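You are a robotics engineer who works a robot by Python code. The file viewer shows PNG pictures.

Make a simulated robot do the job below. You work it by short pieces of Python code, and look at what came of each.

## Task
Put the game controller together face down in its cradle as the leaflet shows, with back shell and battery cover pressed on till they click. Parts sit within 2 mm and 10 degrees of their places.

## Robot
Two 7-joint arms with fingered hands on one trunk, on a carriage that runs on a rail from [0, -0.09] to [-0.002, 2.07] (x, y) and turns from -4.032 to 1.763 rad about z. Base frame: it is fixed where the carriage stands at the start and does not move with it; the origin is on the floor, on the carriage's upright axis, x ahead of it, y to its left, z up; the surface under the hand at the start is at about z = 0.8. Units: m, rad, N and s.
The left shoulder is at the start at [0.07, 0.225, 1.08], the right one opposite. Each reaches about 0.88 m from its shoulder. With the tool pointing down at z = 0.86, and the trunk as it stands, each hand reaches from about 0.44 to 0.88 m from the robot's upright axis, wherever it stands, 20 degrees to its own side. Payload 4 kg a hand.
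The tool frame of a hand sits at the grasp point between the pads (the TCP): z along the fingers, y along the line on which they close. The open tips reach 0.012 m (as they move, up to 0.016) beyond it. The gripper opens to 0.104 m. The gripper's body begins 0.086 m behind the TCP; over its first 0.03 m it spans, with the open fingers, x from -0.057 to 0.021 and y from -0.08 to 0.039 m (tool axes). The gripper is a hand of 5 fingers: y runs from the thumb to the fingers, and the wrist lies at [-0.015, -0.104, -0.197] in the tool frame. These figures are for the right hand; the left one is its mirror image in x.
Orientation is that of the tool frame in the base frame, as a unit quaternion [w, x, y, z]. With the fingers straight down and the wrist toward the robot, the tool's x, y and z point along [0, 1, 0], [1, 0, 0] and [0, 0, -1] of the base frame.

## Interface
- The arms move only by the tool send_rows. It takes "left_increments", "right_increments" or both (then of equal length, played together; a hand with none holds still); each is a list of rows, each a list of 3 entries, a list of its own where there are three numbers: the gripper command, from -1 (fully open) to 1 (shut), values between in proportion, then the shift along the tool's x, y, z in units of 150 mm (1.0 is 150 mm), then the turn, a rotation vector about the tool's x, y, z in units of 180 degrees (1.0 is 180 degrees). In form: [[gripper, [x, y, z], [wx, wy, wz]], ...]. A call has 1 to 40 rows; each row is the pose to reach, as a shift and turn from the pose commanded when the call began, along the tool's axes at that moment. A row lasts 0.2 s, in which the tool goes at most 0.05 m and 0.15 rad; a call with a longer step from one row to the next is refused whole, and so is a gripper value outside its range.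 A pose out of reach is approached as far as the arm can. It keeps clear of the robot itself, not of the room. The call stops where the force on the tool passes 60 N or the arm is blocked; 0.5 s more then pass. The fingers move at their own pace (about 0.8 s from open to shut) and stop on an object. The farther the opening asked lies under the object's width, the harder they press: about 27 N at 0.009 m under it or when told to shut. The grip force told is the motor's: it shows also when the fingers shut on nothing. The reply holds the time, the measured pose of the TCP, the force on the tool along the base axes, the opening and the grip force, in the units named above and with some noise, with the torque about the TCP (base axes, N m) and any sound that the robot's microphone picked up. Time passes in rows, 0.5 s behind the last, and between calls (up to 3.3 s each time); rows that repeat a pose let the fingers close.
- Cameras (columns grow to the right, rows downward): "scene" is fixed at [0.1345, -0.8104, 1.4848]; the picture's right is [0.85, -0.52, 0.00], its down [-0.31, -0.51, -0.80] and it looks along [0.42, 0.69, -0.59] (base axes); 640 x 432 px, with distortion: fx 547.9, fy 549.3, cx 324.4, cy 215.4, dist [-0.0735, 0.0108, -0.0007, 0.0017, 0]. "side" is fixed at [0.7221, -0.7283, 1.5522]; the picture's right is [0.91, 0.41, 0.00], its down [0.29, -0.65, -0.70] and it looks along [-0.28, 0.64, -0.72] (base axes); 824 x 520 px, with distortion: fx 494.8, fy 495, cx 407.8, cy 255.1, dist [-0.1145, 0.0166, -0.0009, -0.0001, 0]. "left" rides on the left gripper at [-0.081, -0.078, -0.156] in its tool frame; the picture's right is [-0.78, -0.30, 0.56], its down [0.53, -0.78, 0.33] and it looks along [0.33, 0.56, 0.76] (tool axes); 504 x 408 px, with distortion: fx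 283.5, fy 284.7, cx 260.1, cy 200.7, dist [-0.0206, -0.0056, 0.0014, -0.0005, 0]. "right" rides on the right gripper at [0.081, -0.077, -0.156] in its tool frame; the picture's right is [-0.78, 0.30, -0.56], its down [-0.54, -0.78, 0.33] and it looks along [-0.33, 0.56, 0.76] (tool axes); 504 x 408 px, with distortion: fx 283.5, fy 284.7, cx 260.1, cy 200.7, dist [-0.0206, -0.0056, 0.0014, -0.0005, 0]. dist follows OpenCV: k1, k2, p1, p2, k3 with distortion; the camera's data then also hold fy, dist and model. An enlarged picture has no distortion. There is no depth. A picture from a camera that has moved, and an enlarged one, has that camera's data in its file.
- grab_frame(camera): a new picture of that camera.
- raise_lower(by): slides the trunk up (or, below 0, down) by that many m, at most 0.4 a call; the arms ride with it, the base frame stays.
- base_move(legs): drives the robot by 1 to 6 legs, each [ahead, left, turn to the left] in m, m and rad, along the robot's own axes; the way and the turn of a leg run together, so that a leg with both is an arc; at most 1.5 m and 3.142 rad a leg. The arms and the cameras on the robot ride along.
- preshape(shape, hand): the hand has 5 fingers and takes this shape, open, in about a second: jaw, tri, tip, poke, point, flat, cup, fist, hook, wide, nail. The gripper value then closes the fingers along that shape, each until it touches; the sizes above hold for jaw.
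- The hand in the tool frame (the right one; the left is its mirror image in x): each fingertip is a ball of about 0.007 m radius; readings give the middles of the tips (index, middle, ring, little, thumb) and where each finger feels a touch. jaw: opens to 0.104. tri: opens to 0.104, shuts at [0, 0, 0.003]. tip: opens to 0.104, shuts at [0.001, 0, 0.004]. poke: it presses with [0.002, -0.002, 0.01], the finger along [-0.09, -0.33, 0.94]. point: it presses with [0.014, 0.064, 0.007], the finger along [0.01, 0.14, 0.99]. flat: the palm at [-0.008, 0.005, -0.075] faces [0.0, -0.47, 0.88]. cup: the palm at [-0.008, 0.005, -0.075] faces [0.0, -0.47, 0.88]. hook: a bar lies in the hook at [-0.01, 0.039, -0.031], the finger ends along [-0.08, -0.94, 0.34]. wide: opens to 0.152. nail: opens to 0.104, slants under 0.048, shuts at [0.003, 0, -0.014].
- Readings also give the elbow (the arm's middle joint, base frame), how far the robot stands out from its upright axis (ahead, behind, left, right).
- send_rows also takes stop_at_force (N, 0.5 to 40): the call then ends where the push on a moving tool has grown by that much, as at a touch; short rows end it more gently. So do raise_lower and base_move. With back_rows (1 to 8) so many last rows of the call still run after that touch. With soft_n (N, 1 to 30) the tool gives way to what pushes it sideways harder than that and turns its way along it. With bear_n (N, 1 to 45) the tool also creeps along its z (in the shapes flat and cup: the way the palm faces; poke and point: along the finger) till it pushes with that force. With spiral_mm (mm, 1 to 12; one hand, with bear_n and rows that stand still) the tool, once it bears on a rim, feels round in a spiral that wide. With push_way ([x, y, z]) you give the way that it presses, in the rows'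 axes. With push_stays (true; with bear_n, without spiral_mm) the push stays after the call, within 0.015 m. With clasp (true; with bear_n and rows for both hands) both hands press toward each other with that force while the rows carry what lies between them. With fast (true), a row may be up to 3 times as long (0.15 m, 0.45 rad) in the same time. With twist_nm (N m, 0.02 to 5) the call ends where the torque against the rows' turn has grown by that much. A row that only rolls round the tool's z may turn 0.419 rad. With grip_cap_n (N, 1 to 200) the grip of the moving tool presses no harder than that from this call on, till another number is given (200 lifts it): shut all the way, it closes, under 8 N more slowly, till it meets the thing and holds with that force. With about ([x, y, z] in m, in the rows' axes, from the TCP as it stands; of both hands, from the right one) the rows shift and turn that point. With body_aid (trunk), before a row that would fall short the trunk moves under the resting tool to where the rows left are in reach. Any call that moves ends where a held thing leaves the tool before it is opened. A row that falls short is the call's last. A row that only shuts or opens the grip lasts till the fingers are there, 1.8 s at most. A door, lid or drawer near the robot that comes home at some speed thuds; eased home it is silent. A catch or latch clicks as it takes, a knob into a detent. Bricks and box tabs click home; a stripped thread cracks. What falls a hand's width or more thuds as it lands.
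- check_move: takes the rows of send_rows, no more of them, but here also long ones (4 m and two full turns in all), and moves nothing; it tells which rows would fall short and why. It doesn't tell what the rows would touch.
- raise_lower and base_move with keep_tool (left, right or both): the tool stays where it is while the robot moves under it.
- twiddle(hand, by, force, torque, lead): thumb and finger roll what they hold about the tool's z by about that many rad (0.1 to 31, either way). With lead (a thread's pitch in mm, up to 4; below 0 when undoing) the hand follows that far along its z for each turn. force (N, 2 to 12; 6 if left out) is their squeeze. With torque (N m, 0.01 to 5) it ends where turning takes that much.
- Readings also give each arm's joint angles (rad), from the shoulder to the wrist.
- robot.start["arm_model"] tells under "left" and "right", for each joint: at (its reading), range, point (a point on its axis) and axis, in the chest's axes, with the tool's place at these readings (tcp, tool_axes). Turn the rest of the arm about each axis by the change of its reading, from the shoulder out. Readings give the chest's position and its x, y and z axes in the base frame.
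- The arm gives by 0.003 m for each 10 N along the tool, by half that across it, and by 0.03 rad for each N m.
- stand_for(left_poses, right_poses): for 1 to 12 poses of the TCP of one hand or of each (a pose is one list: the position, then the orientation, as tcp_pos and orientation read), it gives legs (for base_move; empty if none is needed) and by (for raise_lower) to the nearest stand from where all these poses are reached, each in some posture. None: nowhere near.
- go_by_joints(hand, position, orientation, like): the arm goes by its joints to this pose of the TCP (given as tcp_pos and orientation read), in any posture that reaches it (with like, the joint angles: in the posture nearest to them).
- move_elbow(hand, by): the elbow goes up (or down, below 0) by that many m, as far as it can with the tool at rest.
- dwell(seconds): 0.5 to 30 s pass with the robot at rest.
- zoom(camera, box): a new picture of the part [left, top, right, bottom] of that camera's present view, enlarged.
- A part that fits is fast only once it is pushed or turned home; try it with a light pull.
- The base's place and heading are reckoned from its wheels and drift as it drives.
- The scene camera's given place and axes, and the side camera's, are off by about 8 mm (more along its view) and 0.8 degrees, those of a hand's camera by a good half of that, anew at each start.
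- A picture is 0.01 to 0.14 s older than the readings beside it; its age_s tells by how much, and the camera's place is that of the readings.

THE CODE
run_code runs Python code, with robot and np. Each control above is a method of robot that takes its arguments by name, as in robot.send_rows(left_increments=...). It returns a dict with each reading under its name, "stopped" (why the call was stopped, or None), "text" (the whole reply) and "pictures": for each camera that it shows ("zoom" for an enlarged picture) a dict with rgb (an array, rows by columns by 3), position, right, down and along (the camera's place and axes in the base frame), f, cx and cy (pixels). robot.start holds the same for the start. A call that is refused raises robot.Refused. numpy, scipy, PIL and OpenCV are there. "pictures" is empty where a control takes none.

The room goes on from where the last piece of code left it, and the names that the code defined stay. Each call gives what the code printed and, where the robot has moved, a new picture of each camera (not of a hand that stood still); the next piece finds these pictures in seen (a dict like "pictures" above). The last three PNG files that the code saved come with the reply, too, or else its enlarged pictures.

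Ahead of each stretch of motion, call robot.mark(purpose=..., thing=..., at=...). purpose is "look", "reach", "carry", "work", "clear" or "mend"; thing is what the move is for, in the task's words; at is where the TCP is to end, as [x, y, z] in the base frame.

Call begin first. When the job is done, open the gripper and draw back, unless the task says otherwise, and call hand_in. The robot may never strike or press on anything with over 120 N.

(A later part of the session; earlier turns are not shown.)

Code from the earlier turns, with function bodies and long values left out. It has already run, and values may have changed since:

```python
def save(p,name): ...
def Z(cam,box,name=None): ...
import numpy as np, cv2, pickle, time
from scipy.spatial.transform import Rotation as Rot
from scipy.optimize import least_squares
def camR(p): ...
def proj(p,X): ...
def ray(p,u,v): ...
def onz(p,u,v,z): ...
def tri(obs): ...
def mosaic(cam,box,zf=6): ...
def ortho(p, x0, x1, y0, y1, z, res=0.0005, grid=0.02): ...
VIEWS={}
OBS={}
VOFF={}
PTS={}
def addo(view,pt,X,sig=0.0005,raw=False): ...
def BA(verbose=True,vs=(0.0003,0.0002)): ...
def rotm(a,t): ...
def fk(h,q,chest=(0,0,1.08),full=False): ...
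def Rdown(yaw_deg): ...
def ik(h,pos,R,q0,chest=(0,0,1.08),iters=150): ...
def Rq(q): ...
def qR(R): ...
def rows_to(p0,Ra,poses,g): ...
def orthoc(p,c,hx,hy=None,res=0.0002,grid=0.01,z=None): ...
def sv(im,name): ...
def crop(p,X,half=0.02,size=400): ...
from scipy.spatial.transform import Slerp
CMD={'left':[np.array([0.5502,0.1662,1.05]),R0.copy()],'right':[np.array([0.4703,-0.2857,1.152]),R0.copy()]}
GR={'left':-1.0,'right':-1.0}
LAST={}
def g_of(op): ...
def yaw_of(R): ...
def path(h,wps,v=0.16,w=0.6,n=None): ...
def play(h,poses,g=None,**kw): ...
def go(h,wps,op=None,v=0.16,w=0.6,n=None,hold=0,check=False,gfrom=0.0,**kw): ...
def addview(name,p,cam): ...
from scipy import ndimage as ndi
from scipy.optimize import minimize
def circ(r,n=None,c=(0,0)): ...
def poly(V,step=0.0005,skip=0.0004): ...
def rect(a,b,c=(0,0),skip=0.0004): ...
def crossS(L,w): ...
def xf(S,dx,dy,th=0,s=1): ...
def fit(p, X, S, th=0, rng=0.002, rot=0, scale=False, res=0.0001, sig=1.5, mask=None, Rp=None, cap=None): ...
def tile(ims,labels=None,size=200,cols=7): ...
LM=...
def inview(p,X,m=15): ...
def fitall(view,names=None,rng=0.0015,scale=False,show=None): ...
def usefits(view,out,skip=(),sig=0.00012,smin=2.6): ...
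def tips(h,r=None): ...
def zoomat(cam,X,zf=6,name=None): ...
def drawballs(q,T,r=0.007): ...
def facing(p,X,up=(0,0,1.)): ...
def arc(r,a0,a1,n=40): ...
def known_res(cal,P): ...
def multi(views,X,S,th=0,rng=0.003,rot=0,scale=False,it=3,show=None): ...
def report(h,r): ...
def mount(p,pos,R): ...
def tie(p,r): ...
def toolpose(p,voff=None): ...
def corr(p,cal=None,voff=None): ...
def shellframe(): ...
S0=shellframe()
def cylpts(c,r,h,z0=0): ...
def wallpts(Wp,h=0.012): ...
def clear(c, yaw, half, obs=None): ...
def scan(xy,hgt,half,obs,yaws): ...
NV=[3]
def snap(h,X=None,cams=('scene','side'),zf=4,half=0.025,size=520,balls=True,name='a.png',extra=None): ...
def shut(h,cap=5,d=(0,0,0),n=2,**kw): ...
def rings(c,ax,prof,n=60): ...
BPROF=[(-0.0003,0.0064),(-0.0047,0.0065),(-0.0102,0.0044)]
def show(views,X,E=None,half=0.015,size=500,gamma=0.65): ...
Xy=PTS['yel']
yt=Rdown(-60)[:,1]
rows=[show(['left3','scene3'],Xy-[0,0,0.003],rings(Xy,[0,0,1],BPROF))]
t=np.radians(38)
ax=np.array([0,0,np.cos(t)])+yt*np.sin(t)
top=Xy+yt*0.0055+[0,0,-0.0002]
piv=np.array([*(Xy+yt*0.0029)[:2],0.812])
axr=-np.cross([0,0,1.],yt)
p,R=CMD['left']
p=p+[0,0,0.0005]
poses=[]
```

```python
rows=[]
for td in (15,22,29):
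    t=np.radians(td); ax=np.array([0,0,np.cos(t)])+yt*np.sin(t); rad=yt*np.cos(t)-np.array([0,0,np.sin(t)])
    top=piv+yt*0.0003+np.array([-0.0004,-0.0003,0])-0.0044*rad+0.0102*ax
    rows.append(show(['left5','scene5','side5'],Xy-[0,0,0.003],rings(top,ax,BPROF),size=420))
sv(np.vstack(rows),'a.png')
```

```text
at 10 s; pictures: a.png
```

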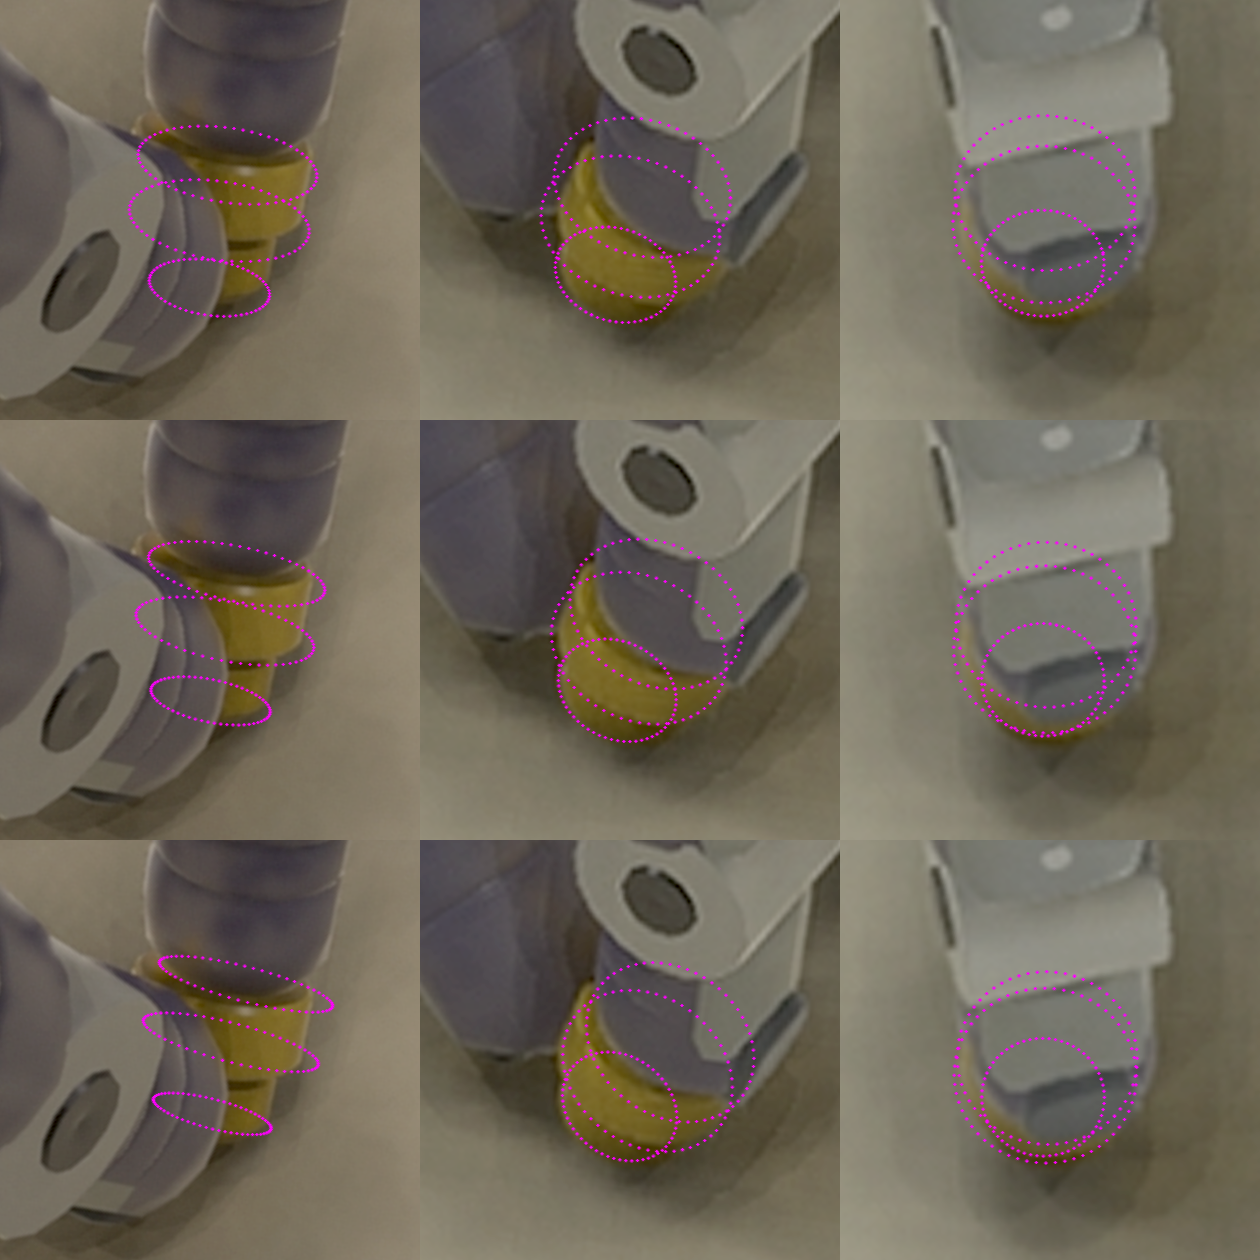

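```python
p,R=CMD['left']; up=np.array([0,0,1.])
poses=[(p+yt*a*1e-3+up*b*1e-3,R) for a,b in [(-1,0.8),(-2.5,2.5),(-4.5,5),(-5.5,9)]]
gs=[1.0,g_of(0.011),g_of(0.016),g_of(0.021)]
sl=Slerp([0,1],Rot.from_matrix([R,Rdown(-56)])); pe=np.array([*(Xy-0.001*yt)[:2],0.845]); p4=poses[-1][0]
for u,uz in [(0.15,0.4),(0.4,0.75),(0.7,0.95),(0.9,1),(1,1),(1,1)]:
    q=p4+(pe-p4)*u; q[2]=p4[2]+(pe[2]-p4[2])*uz; poses.append((q,sl(u).as_matrix())); gs.append(g_of(0.026))
r=play('left',poses,gs)
k=snap('left',X=Xy+[0,0,0.008],half=0.03)
```

```text
t=12.6 left cmd [ 0.3875 -0.0545  0.845 ] yaw -56.0 meas-cmd mm [-0.1 -0.  -0.8] rot mrad [ 1.9  0.6 -3. ] F [-0.3, -0.4, -0.4] open 0.0271 grip 0.1 stopped None 
    tips mm [ 0.4 20.1  3.8] [  0.3 -20.7   3. ] q [1.058, 0.4, -1.215, 2.217, 0.86, -1.438, 0.639] chest z 1.0804
snap 6 tcp [ 0.3872 -0.0547  0.8442]
at 13 s; pictures: scene, left, side, a.png
```

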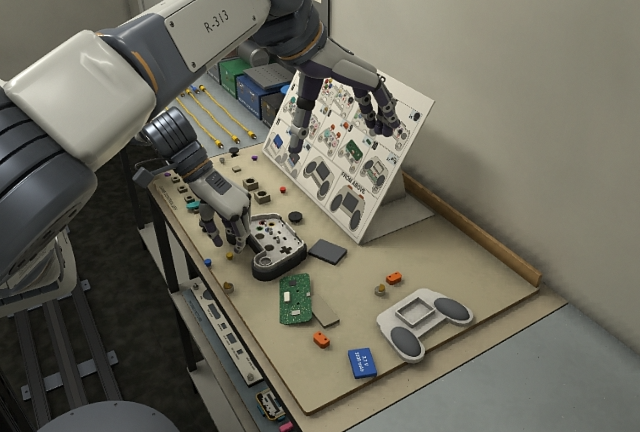

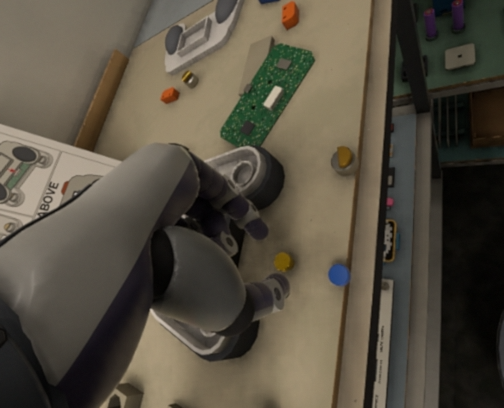

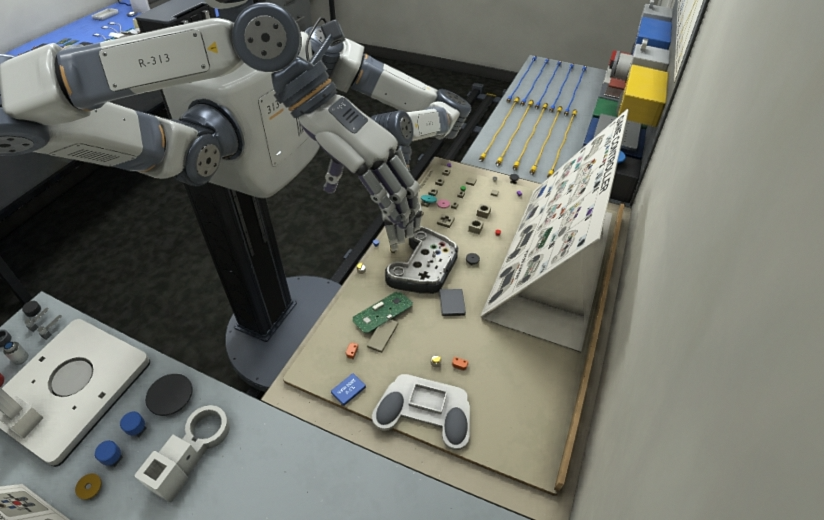

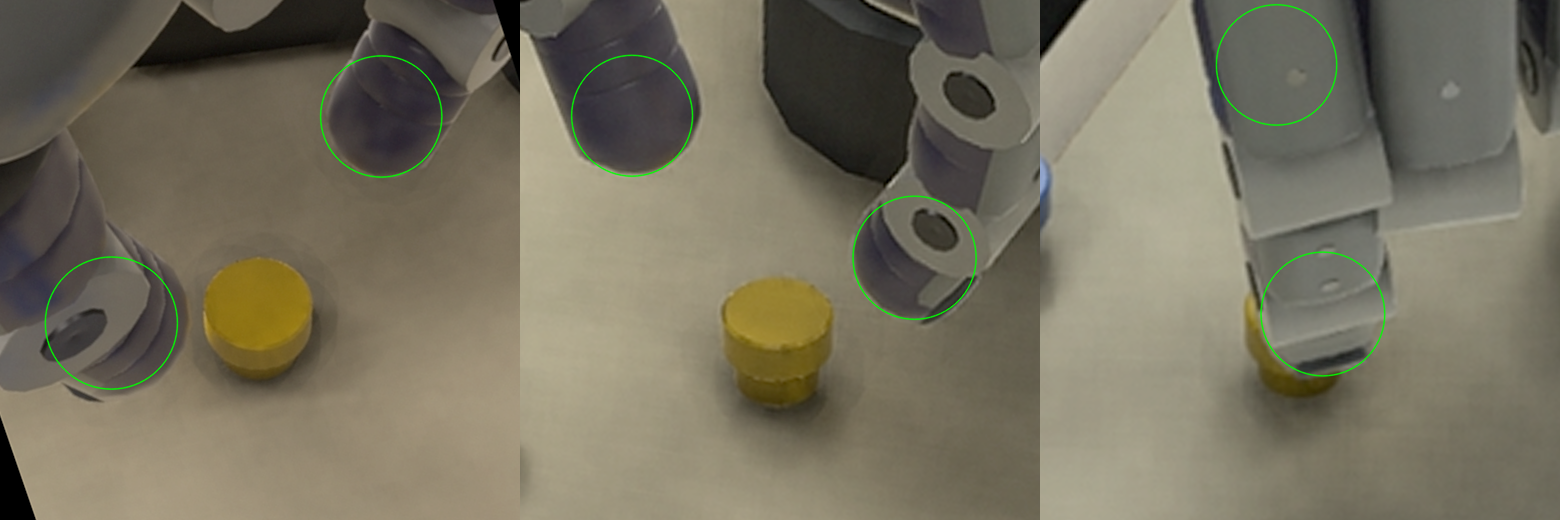

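```python
def hfix(view,names,rng=0.002,sig=0.00015):
    o=fitall(view,names,rng=rng); return o
Xy,_=multi(['left6','scene6'],Xy,circ(0.0063),rng=0.003)
print(onz(corr(VIEWS['scene6']),*proj(corr(VIEWS['scene6']),fit(VIEWS['scene6'],Xy,circ(0.0063),rng=0.001)['X'])[0],0.8224), fit(VIEWS['left6'],[*Xy[:2],0.8224],circ(0.0063),rng=0.001)['X'])
robot.mark(purpose='mend',thing='yellow button',at=[0.3875,-0.0555,0.823])
p,R=CMD['left']
r=play('left',[(p+[0,-0.0005,-0.003],R),(p+[0,-0.001,-0.007],R),(p+[0,-0.001,-0.008],R)],g_of(0.018))
k=snap('left',X=Xy+[0,0,0.006],half=0.025)
```

```text
X [ 0.3875 -0.0549  0.8219] err mm [0.17 0.17] th [np.float64(0.0), np.float64(0.0)] s [1, 1] score [np.float64(2.7), np.float64(2.5)]
[ 0.3875 -0.0553  0.8224] [ 0.387  -0.0548  0.8224]
t=13.7 left cmd [ 0.3875 -0.0555  0.837 ] yaw -56.0 meas-cmd mm [ 0.1  0.3 -0.9] rot mrad [-0. -0. -3.] F [-0.1, -1.0, -0.8] open 0.02 grip 3.2 stopped None 
    tips mm [-1.  13.9  2.6] [  1.1 -15.6   2.1] q [1.044, 0.401, -1.227, 2.21, 0.841, -1.424, 0.635] chest z 1.0804
snap 7 tcp [ 0.3876 -0.0555  0.8363]
at 14 s; pictures: scene, left, side, a.png
```

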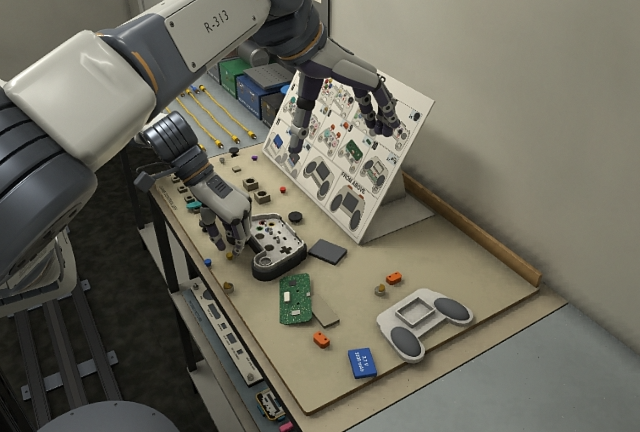

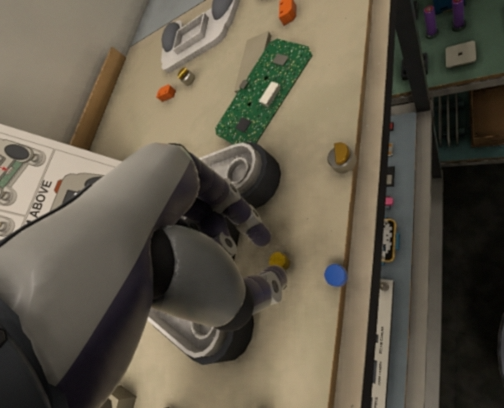

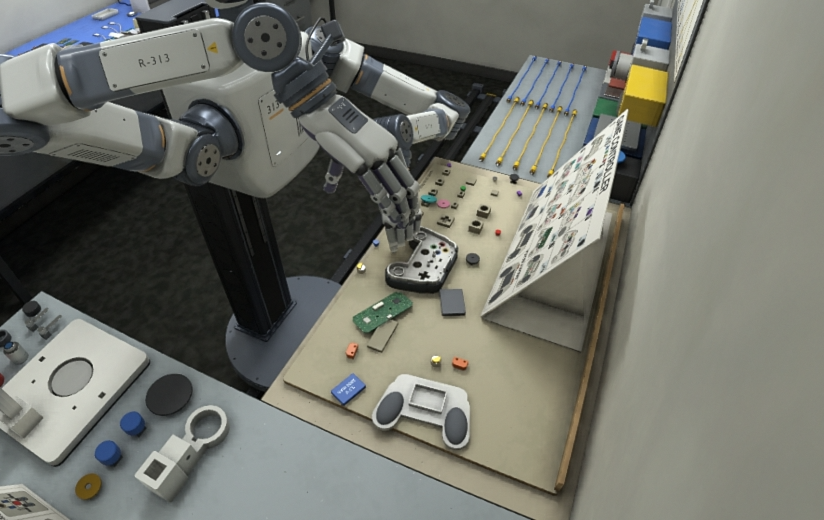

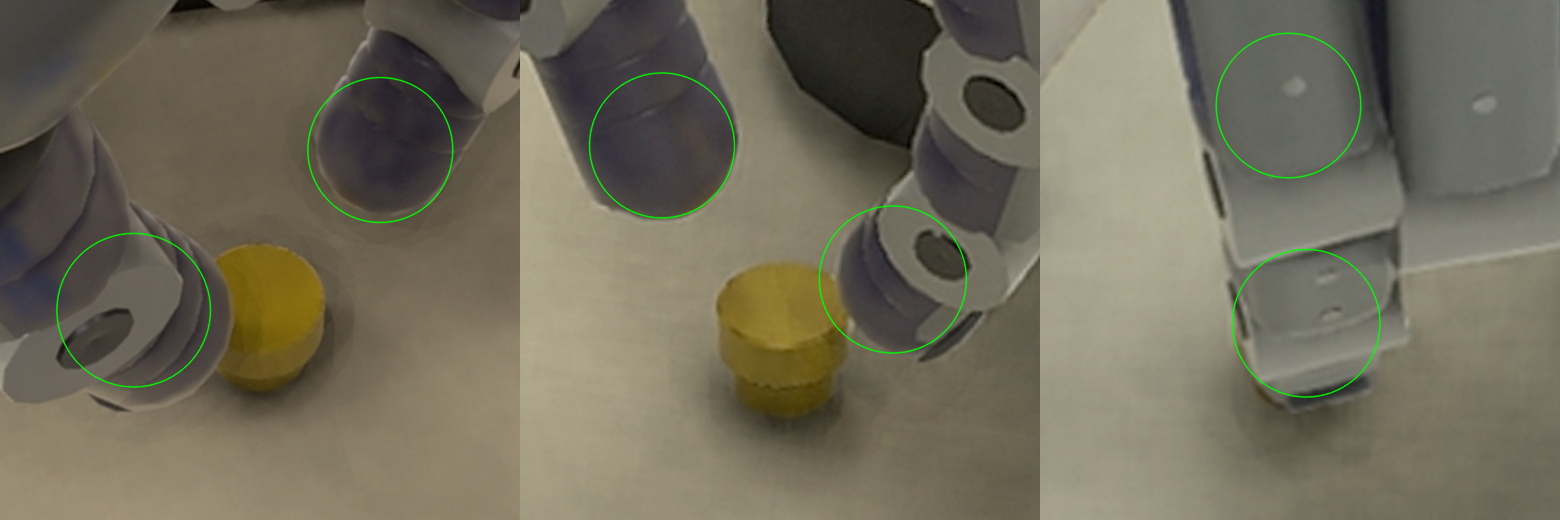

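```python
p,R=CMD['left']; tgt=np.array([0.3876,-0.0556])
zs=[0.836,0.834,0.830,0.827,0.825,0.824,0.823,0.822,0.821,0.820,0.8195]
r=play('left',[(np.array([*tgt,z]),R) for z in zs],g_of(0.023),stop_at_force=1.5)
print(r['text'][:300])
k=snap('left',X=Xy+[0,0,-0.003],half=0.025)
```

```text
t=16.2 left cmd [ 0.387  -0.0554  0.8222] yaw -56.0 meas-cmd mm [0. 0. 0.] rot mrad [ 1.9  0.6 -3. ] F [0.1, -0.9, 0.5] open 0.022 grip 0.1 stopped stopped in row 10 (left hand): the force on the tool changed by as much as was asked; the commanded pose now lies on the row's line, as far along as the tool got 
    tips mm [ 0.1 18.5  4.1] [  0.4 -19.2   3.1] q [1.016, 0.408, -1.248, 2.203, 0.805, -1.4, 0.627] chest z 1.0804
    >> stopped in row 10 (left hand): the force on the tool changed by as much as was asked; the commanded pose now lies on the row's line, as far along as the tool got
time_s: 16.2
left_tcp_pos: [0.387, -0.0554, 0.8222]
left_orientation: [-0.001, 0.957, 0.291, 0.0]
left_ft_force: [0.1, -0.9, 0.5]
left_ft_torque: [0.01, -0.01, 0.03]
left_opening: 0.022
left_gripper_force: 0.1
left_shape: tip
left_fingertips: [[0.0001, 0.0185, 0.0041], [0.0094, -0.0042, -0.047], [0.
snap 8 tcp [ 0.387  -0.0557  0.8222]
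at 16 s; pictures: scene, left, side, a.png
```

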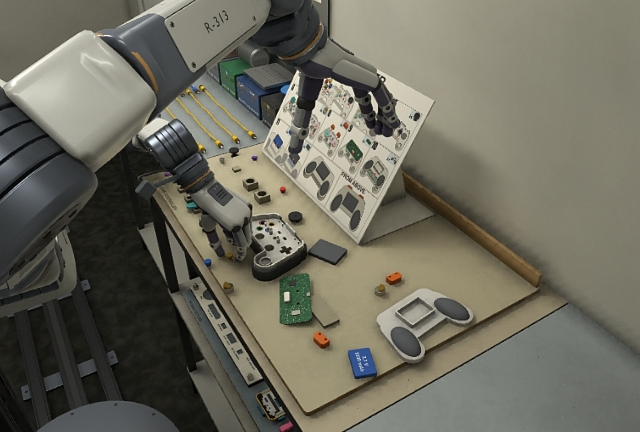

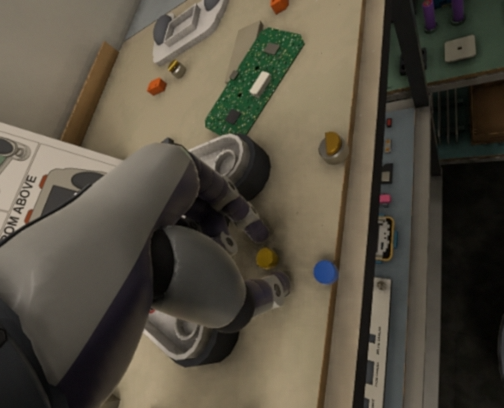

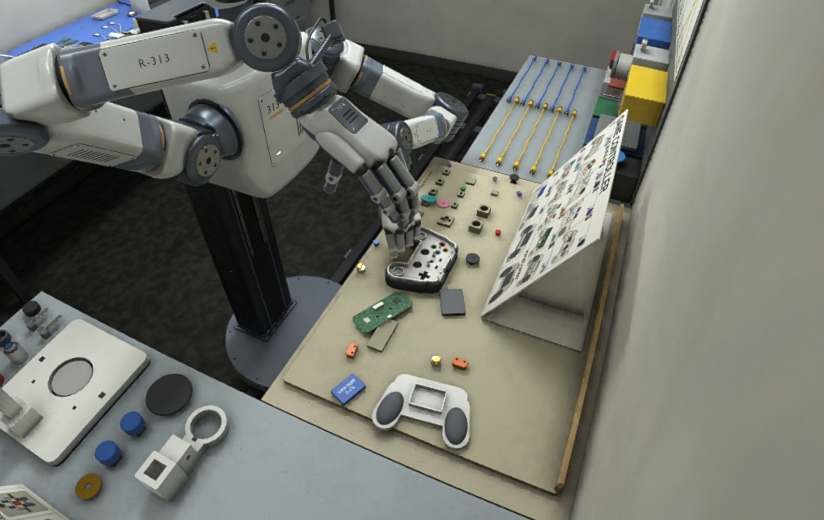

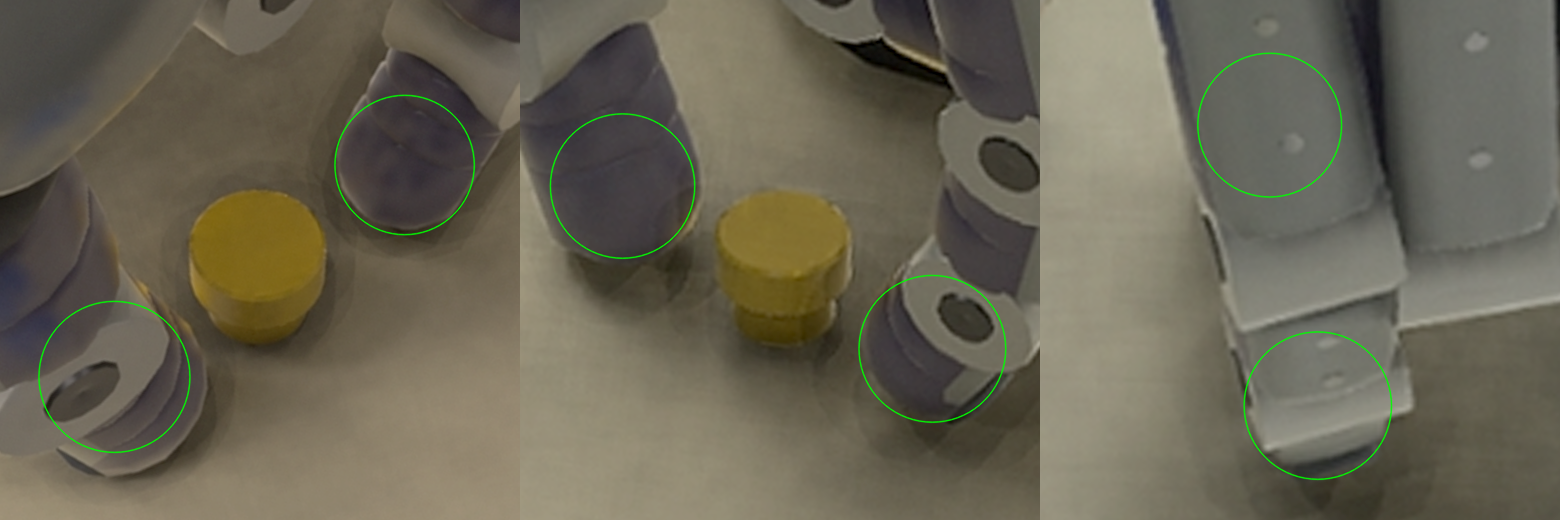

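```python
def play(h,poses,g=None,**kw):
    if g is None: g=GR[h]
    rows=rows_to(*CMD[h],poses,g)
    r=robot.send_rows(**{h+'_increments':rows},**kw)
    GR[h]=rows[-1][0]; m=np.array(r[h+'_tcp_pos'])
    if r['stopped']:
        P=[CMD[h]]+list(poses); best=None
        for (a,Ra),(b,Rb) in zip(P,P[1:]):
            d=np.array(b)-a; t=np.clip((m-a)@d/max(d@d,1e-12),0,1); q=a+t*d; e=np.linalg.norm(q-m)
            if best is None or e<best[0]: best=(e,q,Slerp([0,1],Rot.from_matrix([Ra,Rb]))(t).as_matrix())
        CMD[h]=[best[1],best[2]]
    elif 'bear_n' in kw or 'soft_n' in kw: CMD[h]=[m,poses[-1][1].copy()]
    else: CMD[h]=[np.array(poses[-1][0]),poses[-1][1].copy()]
    report(h,r); return r
CMD['left'][0]=np.array([0.3876,-0.0556,0.8222])
r=shut('left',3,(0.0007,0.0004,0.0007),n=3)
k=snap('left',X=Xy+[0,0,-0.003],half=0.025)
```

```text
t=17.3 left cmd [ 0.3883 -0.0552  0.8229] yaw -56.0 meas-cmd mm [ 0.3  0.5 -0.2] rot mrad [-0. -0. -3.] F [-0.5, 0.4, 0.5] open 0.0068 grip 3.0 stopped None 
    tips mm [-0.3 11.9  4.2] [ -0.1 -11.5   3.4] q [1.018, 0.41, -1.246, 2.204, 0.808, -1.4, 0.625] chest z 1.0804
    >> left_mean force: [-0.34, 0.03, 0.45] | left_touch: [[-0.0008, 0.0075, 0.0034], -, -, -, [-0.0009, -0.0055, 0.0029]] | right_mean force: [-0.19, 0.18, 0.02]
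snap 9 tcp [ 0.3882 -0.055   0.8229]
at 17 s; pictures: scene, left, side, a.png
```

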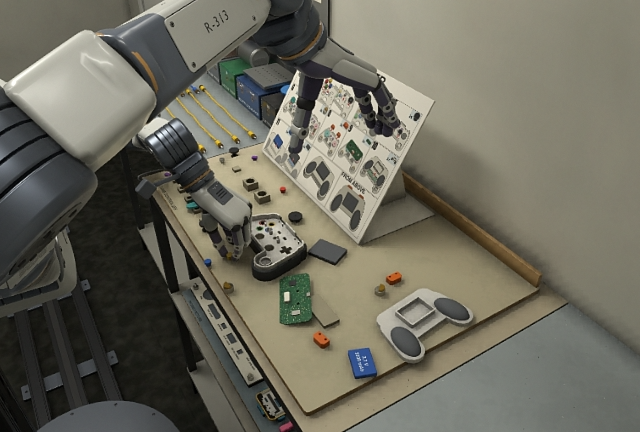

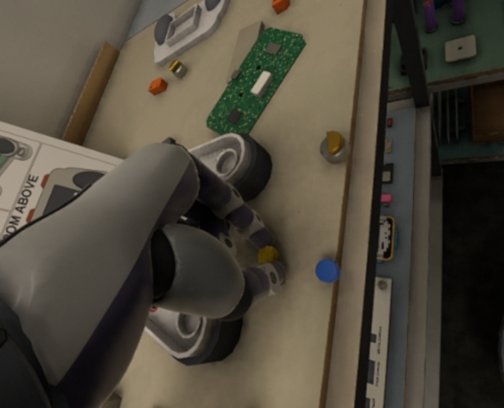

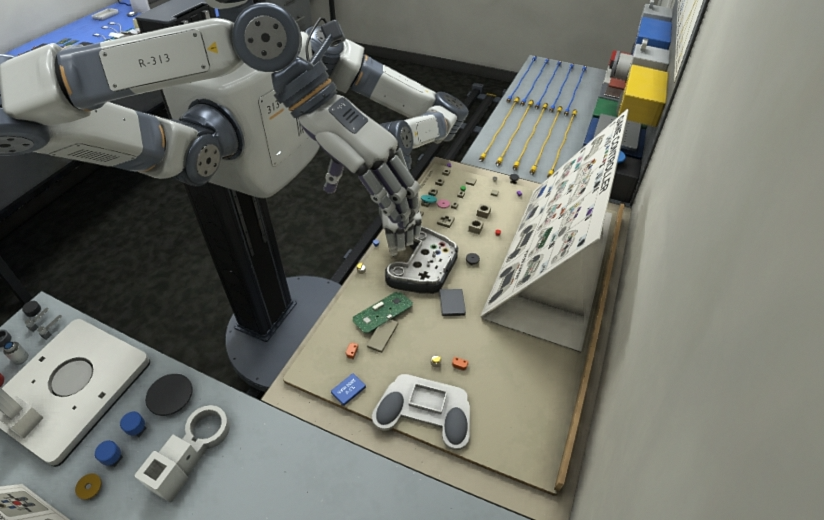

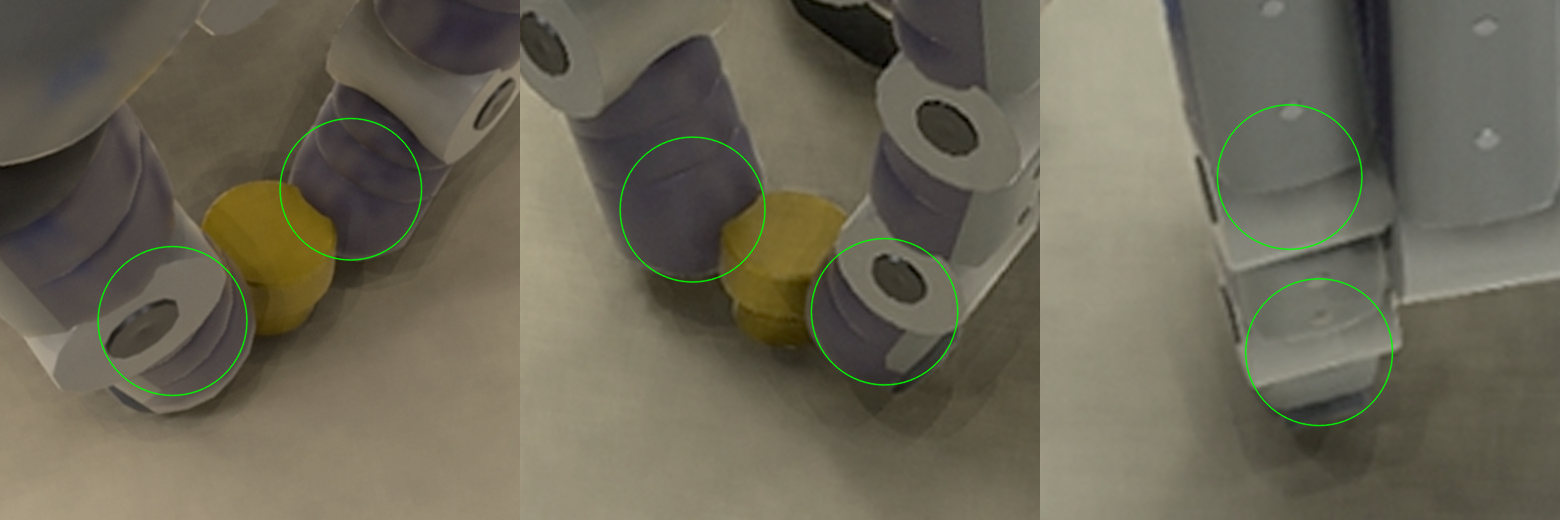

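```python
def SP(x,y,z=0): return S0+np.array([x,y,z])*1e-3
def carry_wps(h,tgt,yaw,zsafe):
    p,R=CMD[h]; tgt=np.array(tgt); y0=yaw_of(R); d=tgt-p; L=np.linalg.norm(d[:2]); f=min(0.25,0.012/max(L,1e-6))
    a=p+d*f*0.4; a[2]=p[2]+0.6*(zsafe-p[2]); b=p+d*max(f*1.5,0.3); b[2]=zsafe; c=p+d*(1-f); c[2]=zsafe-0.2*(zsafe-tgt[2]); e=tgt.copy(); e[2]=tgt[2]+0.35*(zsafe-tgt[2])
    return [(a,y0),(b,y0+(yaw-y0)*0.3),(c,y0+(yaw-y0)*0.95),(e,yaw),(tgt,yaw)]
hole=SP(13,42); off=Rdown(-56)@np.array([-0.0008,0.001,0])
tgt=hole-off; tgt[2]=0.849
robot.mark(purpose='carry',thing='yellow button',at=[float(v) for v in (tgt-[0,0,0.009])])
r=go('left',carry_wps('left',tgt,-56,0.872),v=0.12,hold=1,check=True)
k=snap('left',X=hole+[0,0,0.010],half=0.03,zf=3)
```

```text
t=19.6 left cmd [ 0.4933 -0.0201  0.849 ] yaw -56.0 meas-cmd mm [0.  0.1 0.4] rot mrad [ 0.  0. -3.] F [-0.4, -0.3, -0.8] open 0.0065 grip 3.1 stopped None 
    tips mm [-0.3 11.9  4.2] [ -0.1 -11.5   3.4] q [1.093, 0.471, -1.114, 1.936, 1.033, -1.3, 0.318] chest z 1.0805
    >> left_touch: [[-0.0001, 0.0064, 0.0035], -, -, -, [-0.0013, -0.0064, 0.0042]]
snap 10 tcp [ 0.4931 -0.0199  0.8493]
at 20 s; pictures: scene, left, side, a.png
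```

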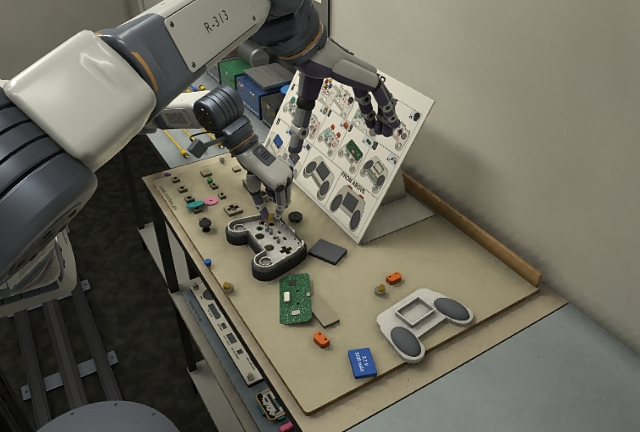

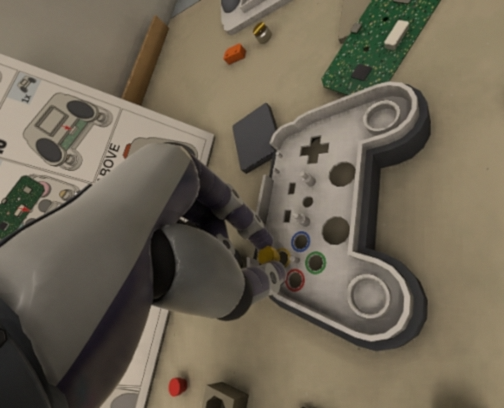

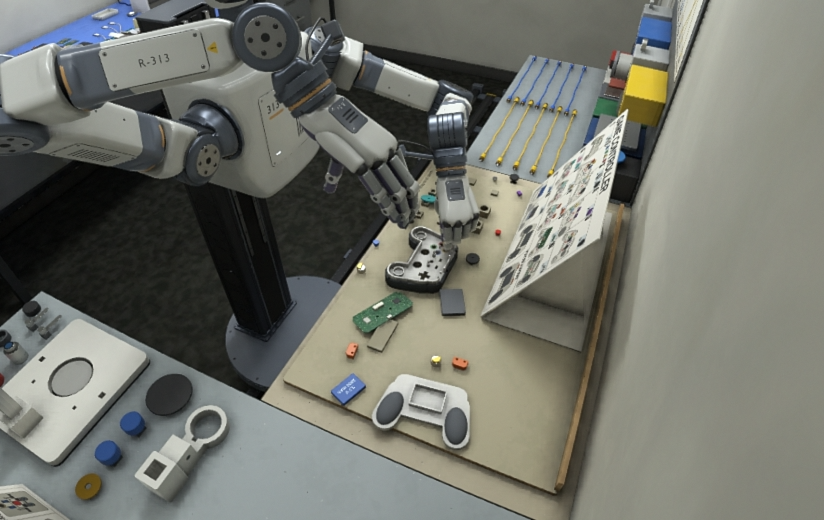

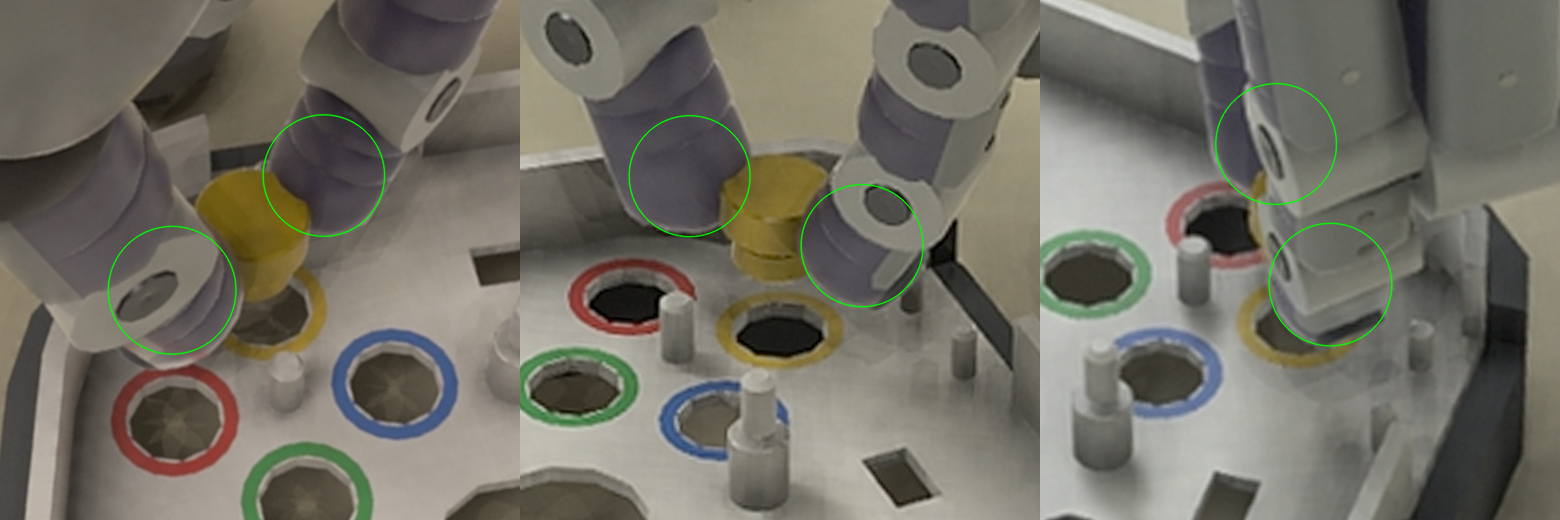

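```python
def locate(view,names=None,rng=0.0012,add=False,show=None,skip=()):
    p=VIEWS[view]; names=[n for n in (names or LM) if n in PTS and n not in skip and n not in GONE]
    o=fitall(view,names,rng=rng,show=show); o={n:a for n,a in o.items() if a['frac']>=0.9 and a['score']>2.6}
    if not o: print('no landmarks'); return
    q=corr(p); uv=np.array([proj(q,a['X'])[0] for a in o.values()]); P=np.array([PTS[n] for n in o]); sg=0.0001*p['f']/np.linalg.norm(P-q['position'],axis=1)[:,None]
    def res(x): 
        e=(proj(corr(p,None,x),P)-uv)/sg; n=np.linalg.norm(e,axis=1,keepdims=True)
        return np.r_[(e/(1+(n/2)**2)**0.35).ravel(),x/np.array([0.0008]*3+[0.0005]*3)]
    s=least_squares(res,VOFF.get(view,np.zeros(6)),x_scale=1e-3); VOFF[view]=s.x
    e=np.linalg.norm((proj(corr(p),P)-uv)/sg,axis=1)*0.1
    print(view,'landmarks',{n:round(float(x),2) for n,x in zip(o,e)},'voff',(s.x*1e3).round(2),'tcp',toolpose(p)[0])
    if add:
        for (n,a),(u,v),ee,s_ in zip(o.items(),uv,e,sg):
            if ee<0.5: OBS[(view,n)]=(u,v,s_[0]*1.2)
GONE={'yel'}
def Cyl(r,z0,z1,c=(0,0),e=(1,1,1),solid=True): return dict(t='c',r=r,z0=z0,z1=z1,c=np.array(c,float),e=e,solid=solid)
def Pri(V,z0,z1,e=(1,1,1),solid=True):
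    V=np.array(V,float); 
    if np.sum(V[:,0]*np.roll(V[:,1],-1)-V[:,1]*np.roll(V[:,0],-1))<0: V=V[::-1]
    return dict(t='p',V=V,z0=z0,z1=z1,e=e,solid=solid)
def Box(a,b,z0,z1,c=(0,0),**k): return Pri(np.array([[a,b],[-a,b],[-a,-b],[a,-b]])/2+c,z0,z1,**k)
def edges(model,camo,step=0.0004):
    P=[];T=[]
    for m in model:
        if m['t']=='c':
            n=max(16,int(2*np.pi*m['r']/step)); a=np.arange(n)*2*np.pi/n
            for z,on in((m['z0'],m['e'][0]),(m['z1'],m['e'][1])):
                if on: P.append(np.c_[m['c'][0]+m['r']*np.cos(a),m['c'][1]+m['r']*np.sin(a),np.full(n,z)]); T.append(np.c_[-np.sin(a),np.cos(a),np.zeros(n)])
            if m['e'][2]:
                d=camo[:2]-m['c']; b=np.arctan2(d[1],d[0]); zs=np.arange(m['z0']+step/2,m['z1'],step)
                for s in(1,-1):
                    aa=b+s*np.arccos(min(1,m['r']/np.linalg.norm(d))); P.append(np.c_[np.full(len(zs),m['c'][0]+m['r']*np.cos(aa)),np.full(len(zs),m['c'][1]+m['r']*np.sin(aa)),zs]); T.append(np.tile([0,0,1.],(len(zs),1)))
        else:
            V=m['V']
            for a,b in zip(V,np.roll(V,-1,0)):
                L=np.linalg.norm(b-a); t=np.arange(step,L-step/2,step)/L
                for z,on in((m['z0'],m['e'][0]),(m['z1'],m['e'][1])):
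                    if on and len(t): P.append(np.c_[a+t[:,None]*(b-a),np.full(len(t),z)]); T.append(np.tile([*((b-a)/L),0],(len(t),1)))
                zs=np.arange(m['z0']+step,m['z1']-step/2,step)
                if m['e'][2] and len(zs): P.append(np.c_[np.tile(a,(len(zs),1)),zs]); T.append(np.tile([0,0,1.],(len(zs),1)))
    return np.vstack(P),np.vstack(T)
def inside(model,Q,sh=0.0001):
    o=np.zeros(Q.shape[:-1],bool)
    for m in model:
        if not m['solid']: continue
        i=(Q[...,2]>m['z0']+sh)&(Q[...,2]<m['z1']-sh)
        if m['t']=='c': i&=np.linalg.norm(Q[...,:2]-m['c'],axis=-1)<m['r']-sh
        else:
            for a,b in zip(m['V'],np.roll(m['V'],-1,0)):
                d=(b-a)/np.linalg.norm(b-a); i&=((Q[...,0]-a[0])*d[1]-(Q[...,1]-a[1])*d[0])<-sh
        o|=i
    return o
def fingerballs(hv):
    p=VIEWS[hv]; t,Rt=toolpose(p); P=[];Rr=[]
    for i,sg,chain,rad in[(0,1,[(0,0),(0.0095,0.012),(0.0175,0.034),(0.02,0.07)],[0.0072,0.0078,0.009,0.01]),(4,-1,[(0,0),(0.013,0.020),(0.018,0.046),(0.025,0.07)],[0.0085,0.011,0.012,0.018])]:
        for k in range(3):
            for s in np.linspace(0,1,8):
                o,u=np.array(chain[k])*(1-s)+np.array(chain[k+1])*s; P.append(t+Rt@(p['tips'][i]+[0,sg*o,-u])); Rr.append(rad[k]*(1-s)+rad[k+1]*s)
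    return np.array(P),np.array(Rr)
def fit3(model,X,R,views,hv=None,free='xyzab',prior=(0.002,0.002,0.002,0.15,0.15,0.15),name='b.png',half=None,size=500,sigs=(0.0005,0.00025,0.00012),occ=None,step=0.0004,verbose=True):
    X=np.array(X,float); R=np.array(R,float); P0_,_=edges(model,np.array([1.,0,0]),step); cen=(P0_.max(0)+P0_.min(0))/2; rad=np.linalg.norm(P0_-cen,axis=1).max()
    half=half or rad+0.005; N=int(min(900,max(300,2*half/0.00007)))
    Q=[crop(VIEWS[v],X+R@cen,half,N) for v in views]; res=2*half/N
    F=[np.sqrt(q['rgb'].astype(np.float32)+4)*16 for q in Q]
    FB=fingerballs(hv) if hv else None
    idx=['xyzabc'.index(c) for c in free]; scl=np.array([1e-3]*3+[1e-3/rad]*3); pr=np.array(prior); x=np.zeros(6)
    def pose(x): 
        d=x*scl; Rn=Rot.from_rotvec(d[3:]).as_matrix()@R; return X+R@cen+d[:3]-Rn@cen,Rn
    for sg in sigs:
        Xc,Rc=pose(x); E=[]
        for q,f in zip(Q,F):
            co=Rc.T@(q['position']-Xc); P,T=edges(model,co,step); D=co-P; D/=np.linalg.norm(D,axis=1)[:,None]
            ts=np.arange(0.0003,min(0.05,2*rad),0.0004); vis=~inside(model,P[:,None]+D[:,None]*ts[None,:,None]).any(1)
            Pw=Xc+P@Rc.T; Dw=D@Rc.T
            for B in [FB,occ]:
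                if B is not None:
                    v=B[0][None]-Pw[:,None]; s=np.clip((v*Dw[:,None]).sum(-1),0,None); vis&=(np.linalg.norm(v-s[...,None]*Dw[:,None],axis=-1)>B[1]).all(1)
            s=sg/res; g=np.stack([ndi.gaussian_filter(f[...,k],s,order=o) for o in((0,1),(1,0)) for k in range(3)],0)*(0.0001/res)*np.sqrt(sg/0.00015)
            E.append((q,P[vis],T[vis],g))
        def terms(x):
            Xc,Rc=pose(x); o=[]
            for q,P,T,g in E:
                if len(P)==0: o.append(np.zeros(0)); continue
                c=(Xc+P@Rc.T-q['position']); A=np.array([q['right'],q['down'],q['along']]); c=c@A.T; u=c[:,0]/c[:,2]*q['f']+q['cx']; v=c[:,1]/c[:,2]*q['f']+q['cy']
                t=T@Rc.T@A.T; w=np.hypot(t[:,0],t[:,1])+1e-9; G=[ndi.map_coordinates(gg,[v,u],order=1) for gg in g]
                m=np.sqrt(sum(((G[k]*t[:,1]-G[k+3]*t[:,0])/w)**2 for k in range(3))); o.append(np.sqrt(m+0.1)*w)
            return o
        ntot=max(1,sum(len(e[1]) for e in E))
        def cost(y):
            z=x.copy(); z[idx]=y; return -sum(t.sum() for t in terms(z))/ntot+0.03*((z*scl/pr)**2).sum()
        y0=x[idx]; o=minimize(cost,y0,method='Nelder-Mead',options=dict(initial_simplex=np.vstack([y0,y0+np.eye(len(idx))*sg*1500]),xatol=0.01,fatol=1e-4,maxfev=900)); x[idx]=o.x
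    Xc,Rc=pose(x); ims=[]
    for q,P,T,g in E:
        im=cv2.resize((255*(q['rgb']/255.)**0.7).astype(np.uint8),(size,size),interpolation=cv2.INTER_AREA)
        if len(P):
            for u,w in (proj(q,Xc+P@Rc.T)+0.5)*size/N-0.5: cv2.circle(im,(int(u*16),int(w*16)),14,(255,0,255),-1,cv2.LINE_AA,4)
        ims.append(im)
    if name: sv(np.hstack(ims),name)
    if verbose: print('fit X',Xc,'axis',Rc[:,2].round(3),'tilt %.1f yaw %.1f'%(np.degrees(np.arccos(min(1,Rc[2,2]))),np.degrees(np.arctan2(Rc[1,0],Rc[0,0]))),'scores',[(len(t),round(float(t.mean()),2) if len(t) else 0) for t in terms(x)])
    return Xc,Rc
# button model, origin at stem bottom; calibrate on the standing red one
BTN=[Cyl(0.0065,0.0055,0.0101),Cyl(0.0048,0.0022,0.0055,e=(1,0,1)),Cyl(0.0044,0,0.0022,e=(1,0,1))]
Xr,Rr_=fit3(BTN,PTS['red']-[0,0,0.010],np.eye(3),['left1','scene0','side0'],free='xyz',name='a.png')
addview('left10m',mosaic('left',[230,70,430,340],4),'left'); tie(VIEWS['left10m'],LAST['r']); locate('left10m',add=True); VOFF['left10']=VOFF['left10m']
t,Rt=toolpose(VIEWS['left10'])
Xb,Rb=fit3(BTN,t+Rt@np.array([-0.0008,0.0007,0.011]),np.eye(3),['left10','scene10'],hv='left10')
print('bottom - hole mm',(Xb-hole)*1e3,'in tool',Rt.T@(Xb-t)*1e3)
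```

```text
fit X [0.5761 0.0888 0.8119] axis [0. 0. 1.] tilt 0.0 yaw 0.0 scores [(236, 2.18), (272, 2.41), (259, 2.25)]
left10m landmarks {'hg': 0.03, 'hr': 0.01, 'hb': 0.03, 's1': 0.02, 's2': 0.04, 'hh': 0.01, 'sl1': 0.06, 'sl2': 0.03, 'cross': 0.05, 'm1': 0.04, 'm2': 0.18} voff [ 0.25 -0.12 -0.73  0.14  0.57  0.13] tcp [ 0.4933 -0.0193  0.8495]
fit X [ 0.4928 -0.0196  0.8383] axis [ 0.058 -0.029  0.998] tilt 3.7 yaw 0.0 scores [(127, 2.17), (154, 2.14)]
bottom - hole mm [-0.3094  1.7684  9.0895] in tool [-0.5317  0.0001 11.1676]
at 20 s; pictures: a.png, b.png
```

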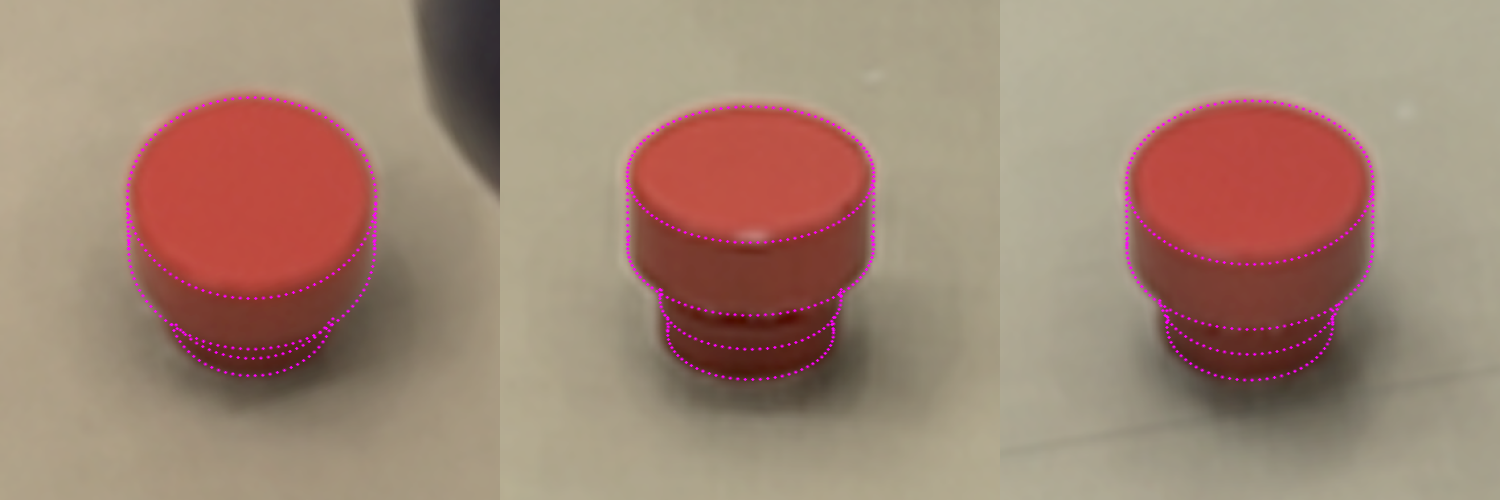

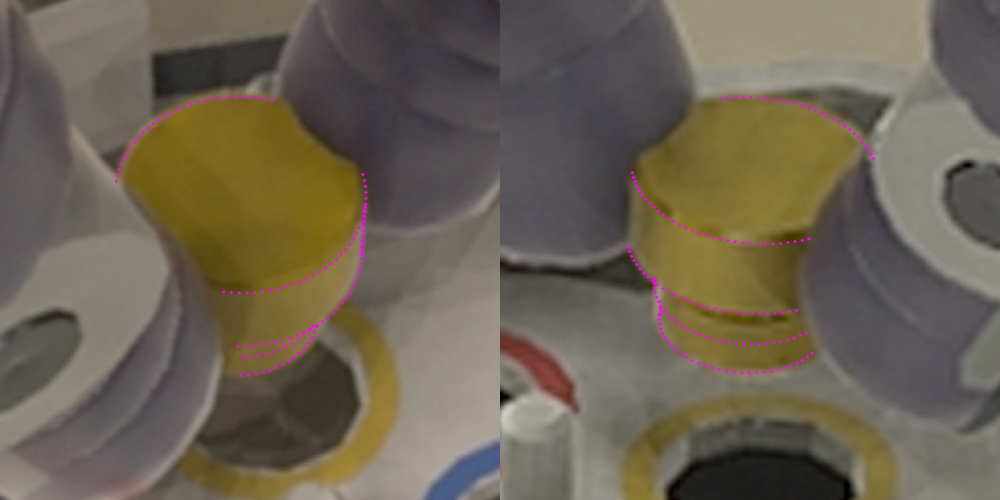

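```python
BTN=[Cyl(0.0065,0.0055,0.0101),Cyl(0.0048,0.0015,0.0055,e=(0,0,1)),Cyl(0.0046,0,0.0015,e=(1,0,1))]
def upright(R):
    a=np.cross(R[:,2],[0,0,1.]); s=np.linalg.norm(a); return Rot.from_rotvec(a/max(s,1e-9)*np.arcsin(min(1,s))).as_matrix()
def aligned(h,X,Xt,Q=np.eye(3)):
    p,R=CMD[h]; return np.array(Xt)+Q@(p-X),Q@R
HELD={}
def keep(h,k,X,R):
    t,Rt=toolpose(VIEWS[h+str(k)]); HELD[h]=(Rt.T@(X-t),Rt.T@R)
def measure(h,model,target,cams=('scene',),box=None,free='xyzab',lms=None,add=False,zf=4,size=500,**kw):
    r=LAST['r']; k=NV[0]; NV[0]+=1; hv=h+str(k)
    p=addview(hv,mosaic(h,box or ([170,90,430,350] if h=='left' else [74,90,334,350]),zf),h); tie(p,r)
    locate(hv,lms,add=add)
    t,Rt=toolpose(p); X=t+Rt@HELD[h][0]; R=Rt@HELD[h][1]
    for c in cams: zoomat(c,X,6,c+str(k))
    X,R=fit3(model,X,R,[hv]+[c+str(k) for c in cams],hv=hv,free=free,size=size,**kw)
    keep(h,k,X,R); print('view',k,'part - target mm',((X-target)*1e3).round(2),'in tool',(HELD[h][0]*1e3).round(2),'tcp-cmd',((t-CMD[h][0])*1e3).round(2))
    return X,R
keep('left',10,Xb,Rb)
pt,Rn=aligned('left',Xb,hole+[0,0,0.0015],upright(Rb))
r=go('left',[(pt+[0,0,0.003],Rn),(pt,Rn)],v=0.015,w=0.15,hold=1)
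Xb,Rb=measure('left',BTN,hole,add=True)
```

```text
t=21.0 left cmd [ 0.493  -0.0216  0.8414] yaw -56.1 meas-cmd mm [ 0.7 -0.9 -0.4] rot mrad [-5.5 -0.9 -2.6] F [-0.1, 0.6, 0.1] open 0.0065 grip 3.0 stopped None 
    tips mm [-0.3 11.9  4.2] [ -0.1 -11.5   3.4] q [1.051, 0.494, -1.121, 1.977, 0.955, -1.239, 0.326] chest z 1.0804
    >> left_touch: [[-0.0001, 0.0069, 0.0041], -, -, -, [-0.0018, -0.0062, 0.0045]]
left11 landmarks {'hg': 0.06, 'hb': 0.05, 'hh': 0.02, 'sl1': 0.07, 'sl2': 0.04, 'cross': 0.11, 'm1': 0.2} voff [-0.01  0.15 -0.54  0.05  0.64  0.21] tcp [ 0.4935 -0.0217  0.8414]
fit X [ 0.4935 -0.0221  0.8308] axis [-0.015 -0.024  1.   ] tilt 1.6 yaw -0.1 scores [(118, 2.47), (127, 2.45)]
view 11 part - target mm [ 0.39 -0.69  1.58] in tool [-0.5  -0.37 10.58] tcp-cmd [ 0.57 -0.16 -0.05]
at 21 s; pictures: scene, left, side, b.png
```

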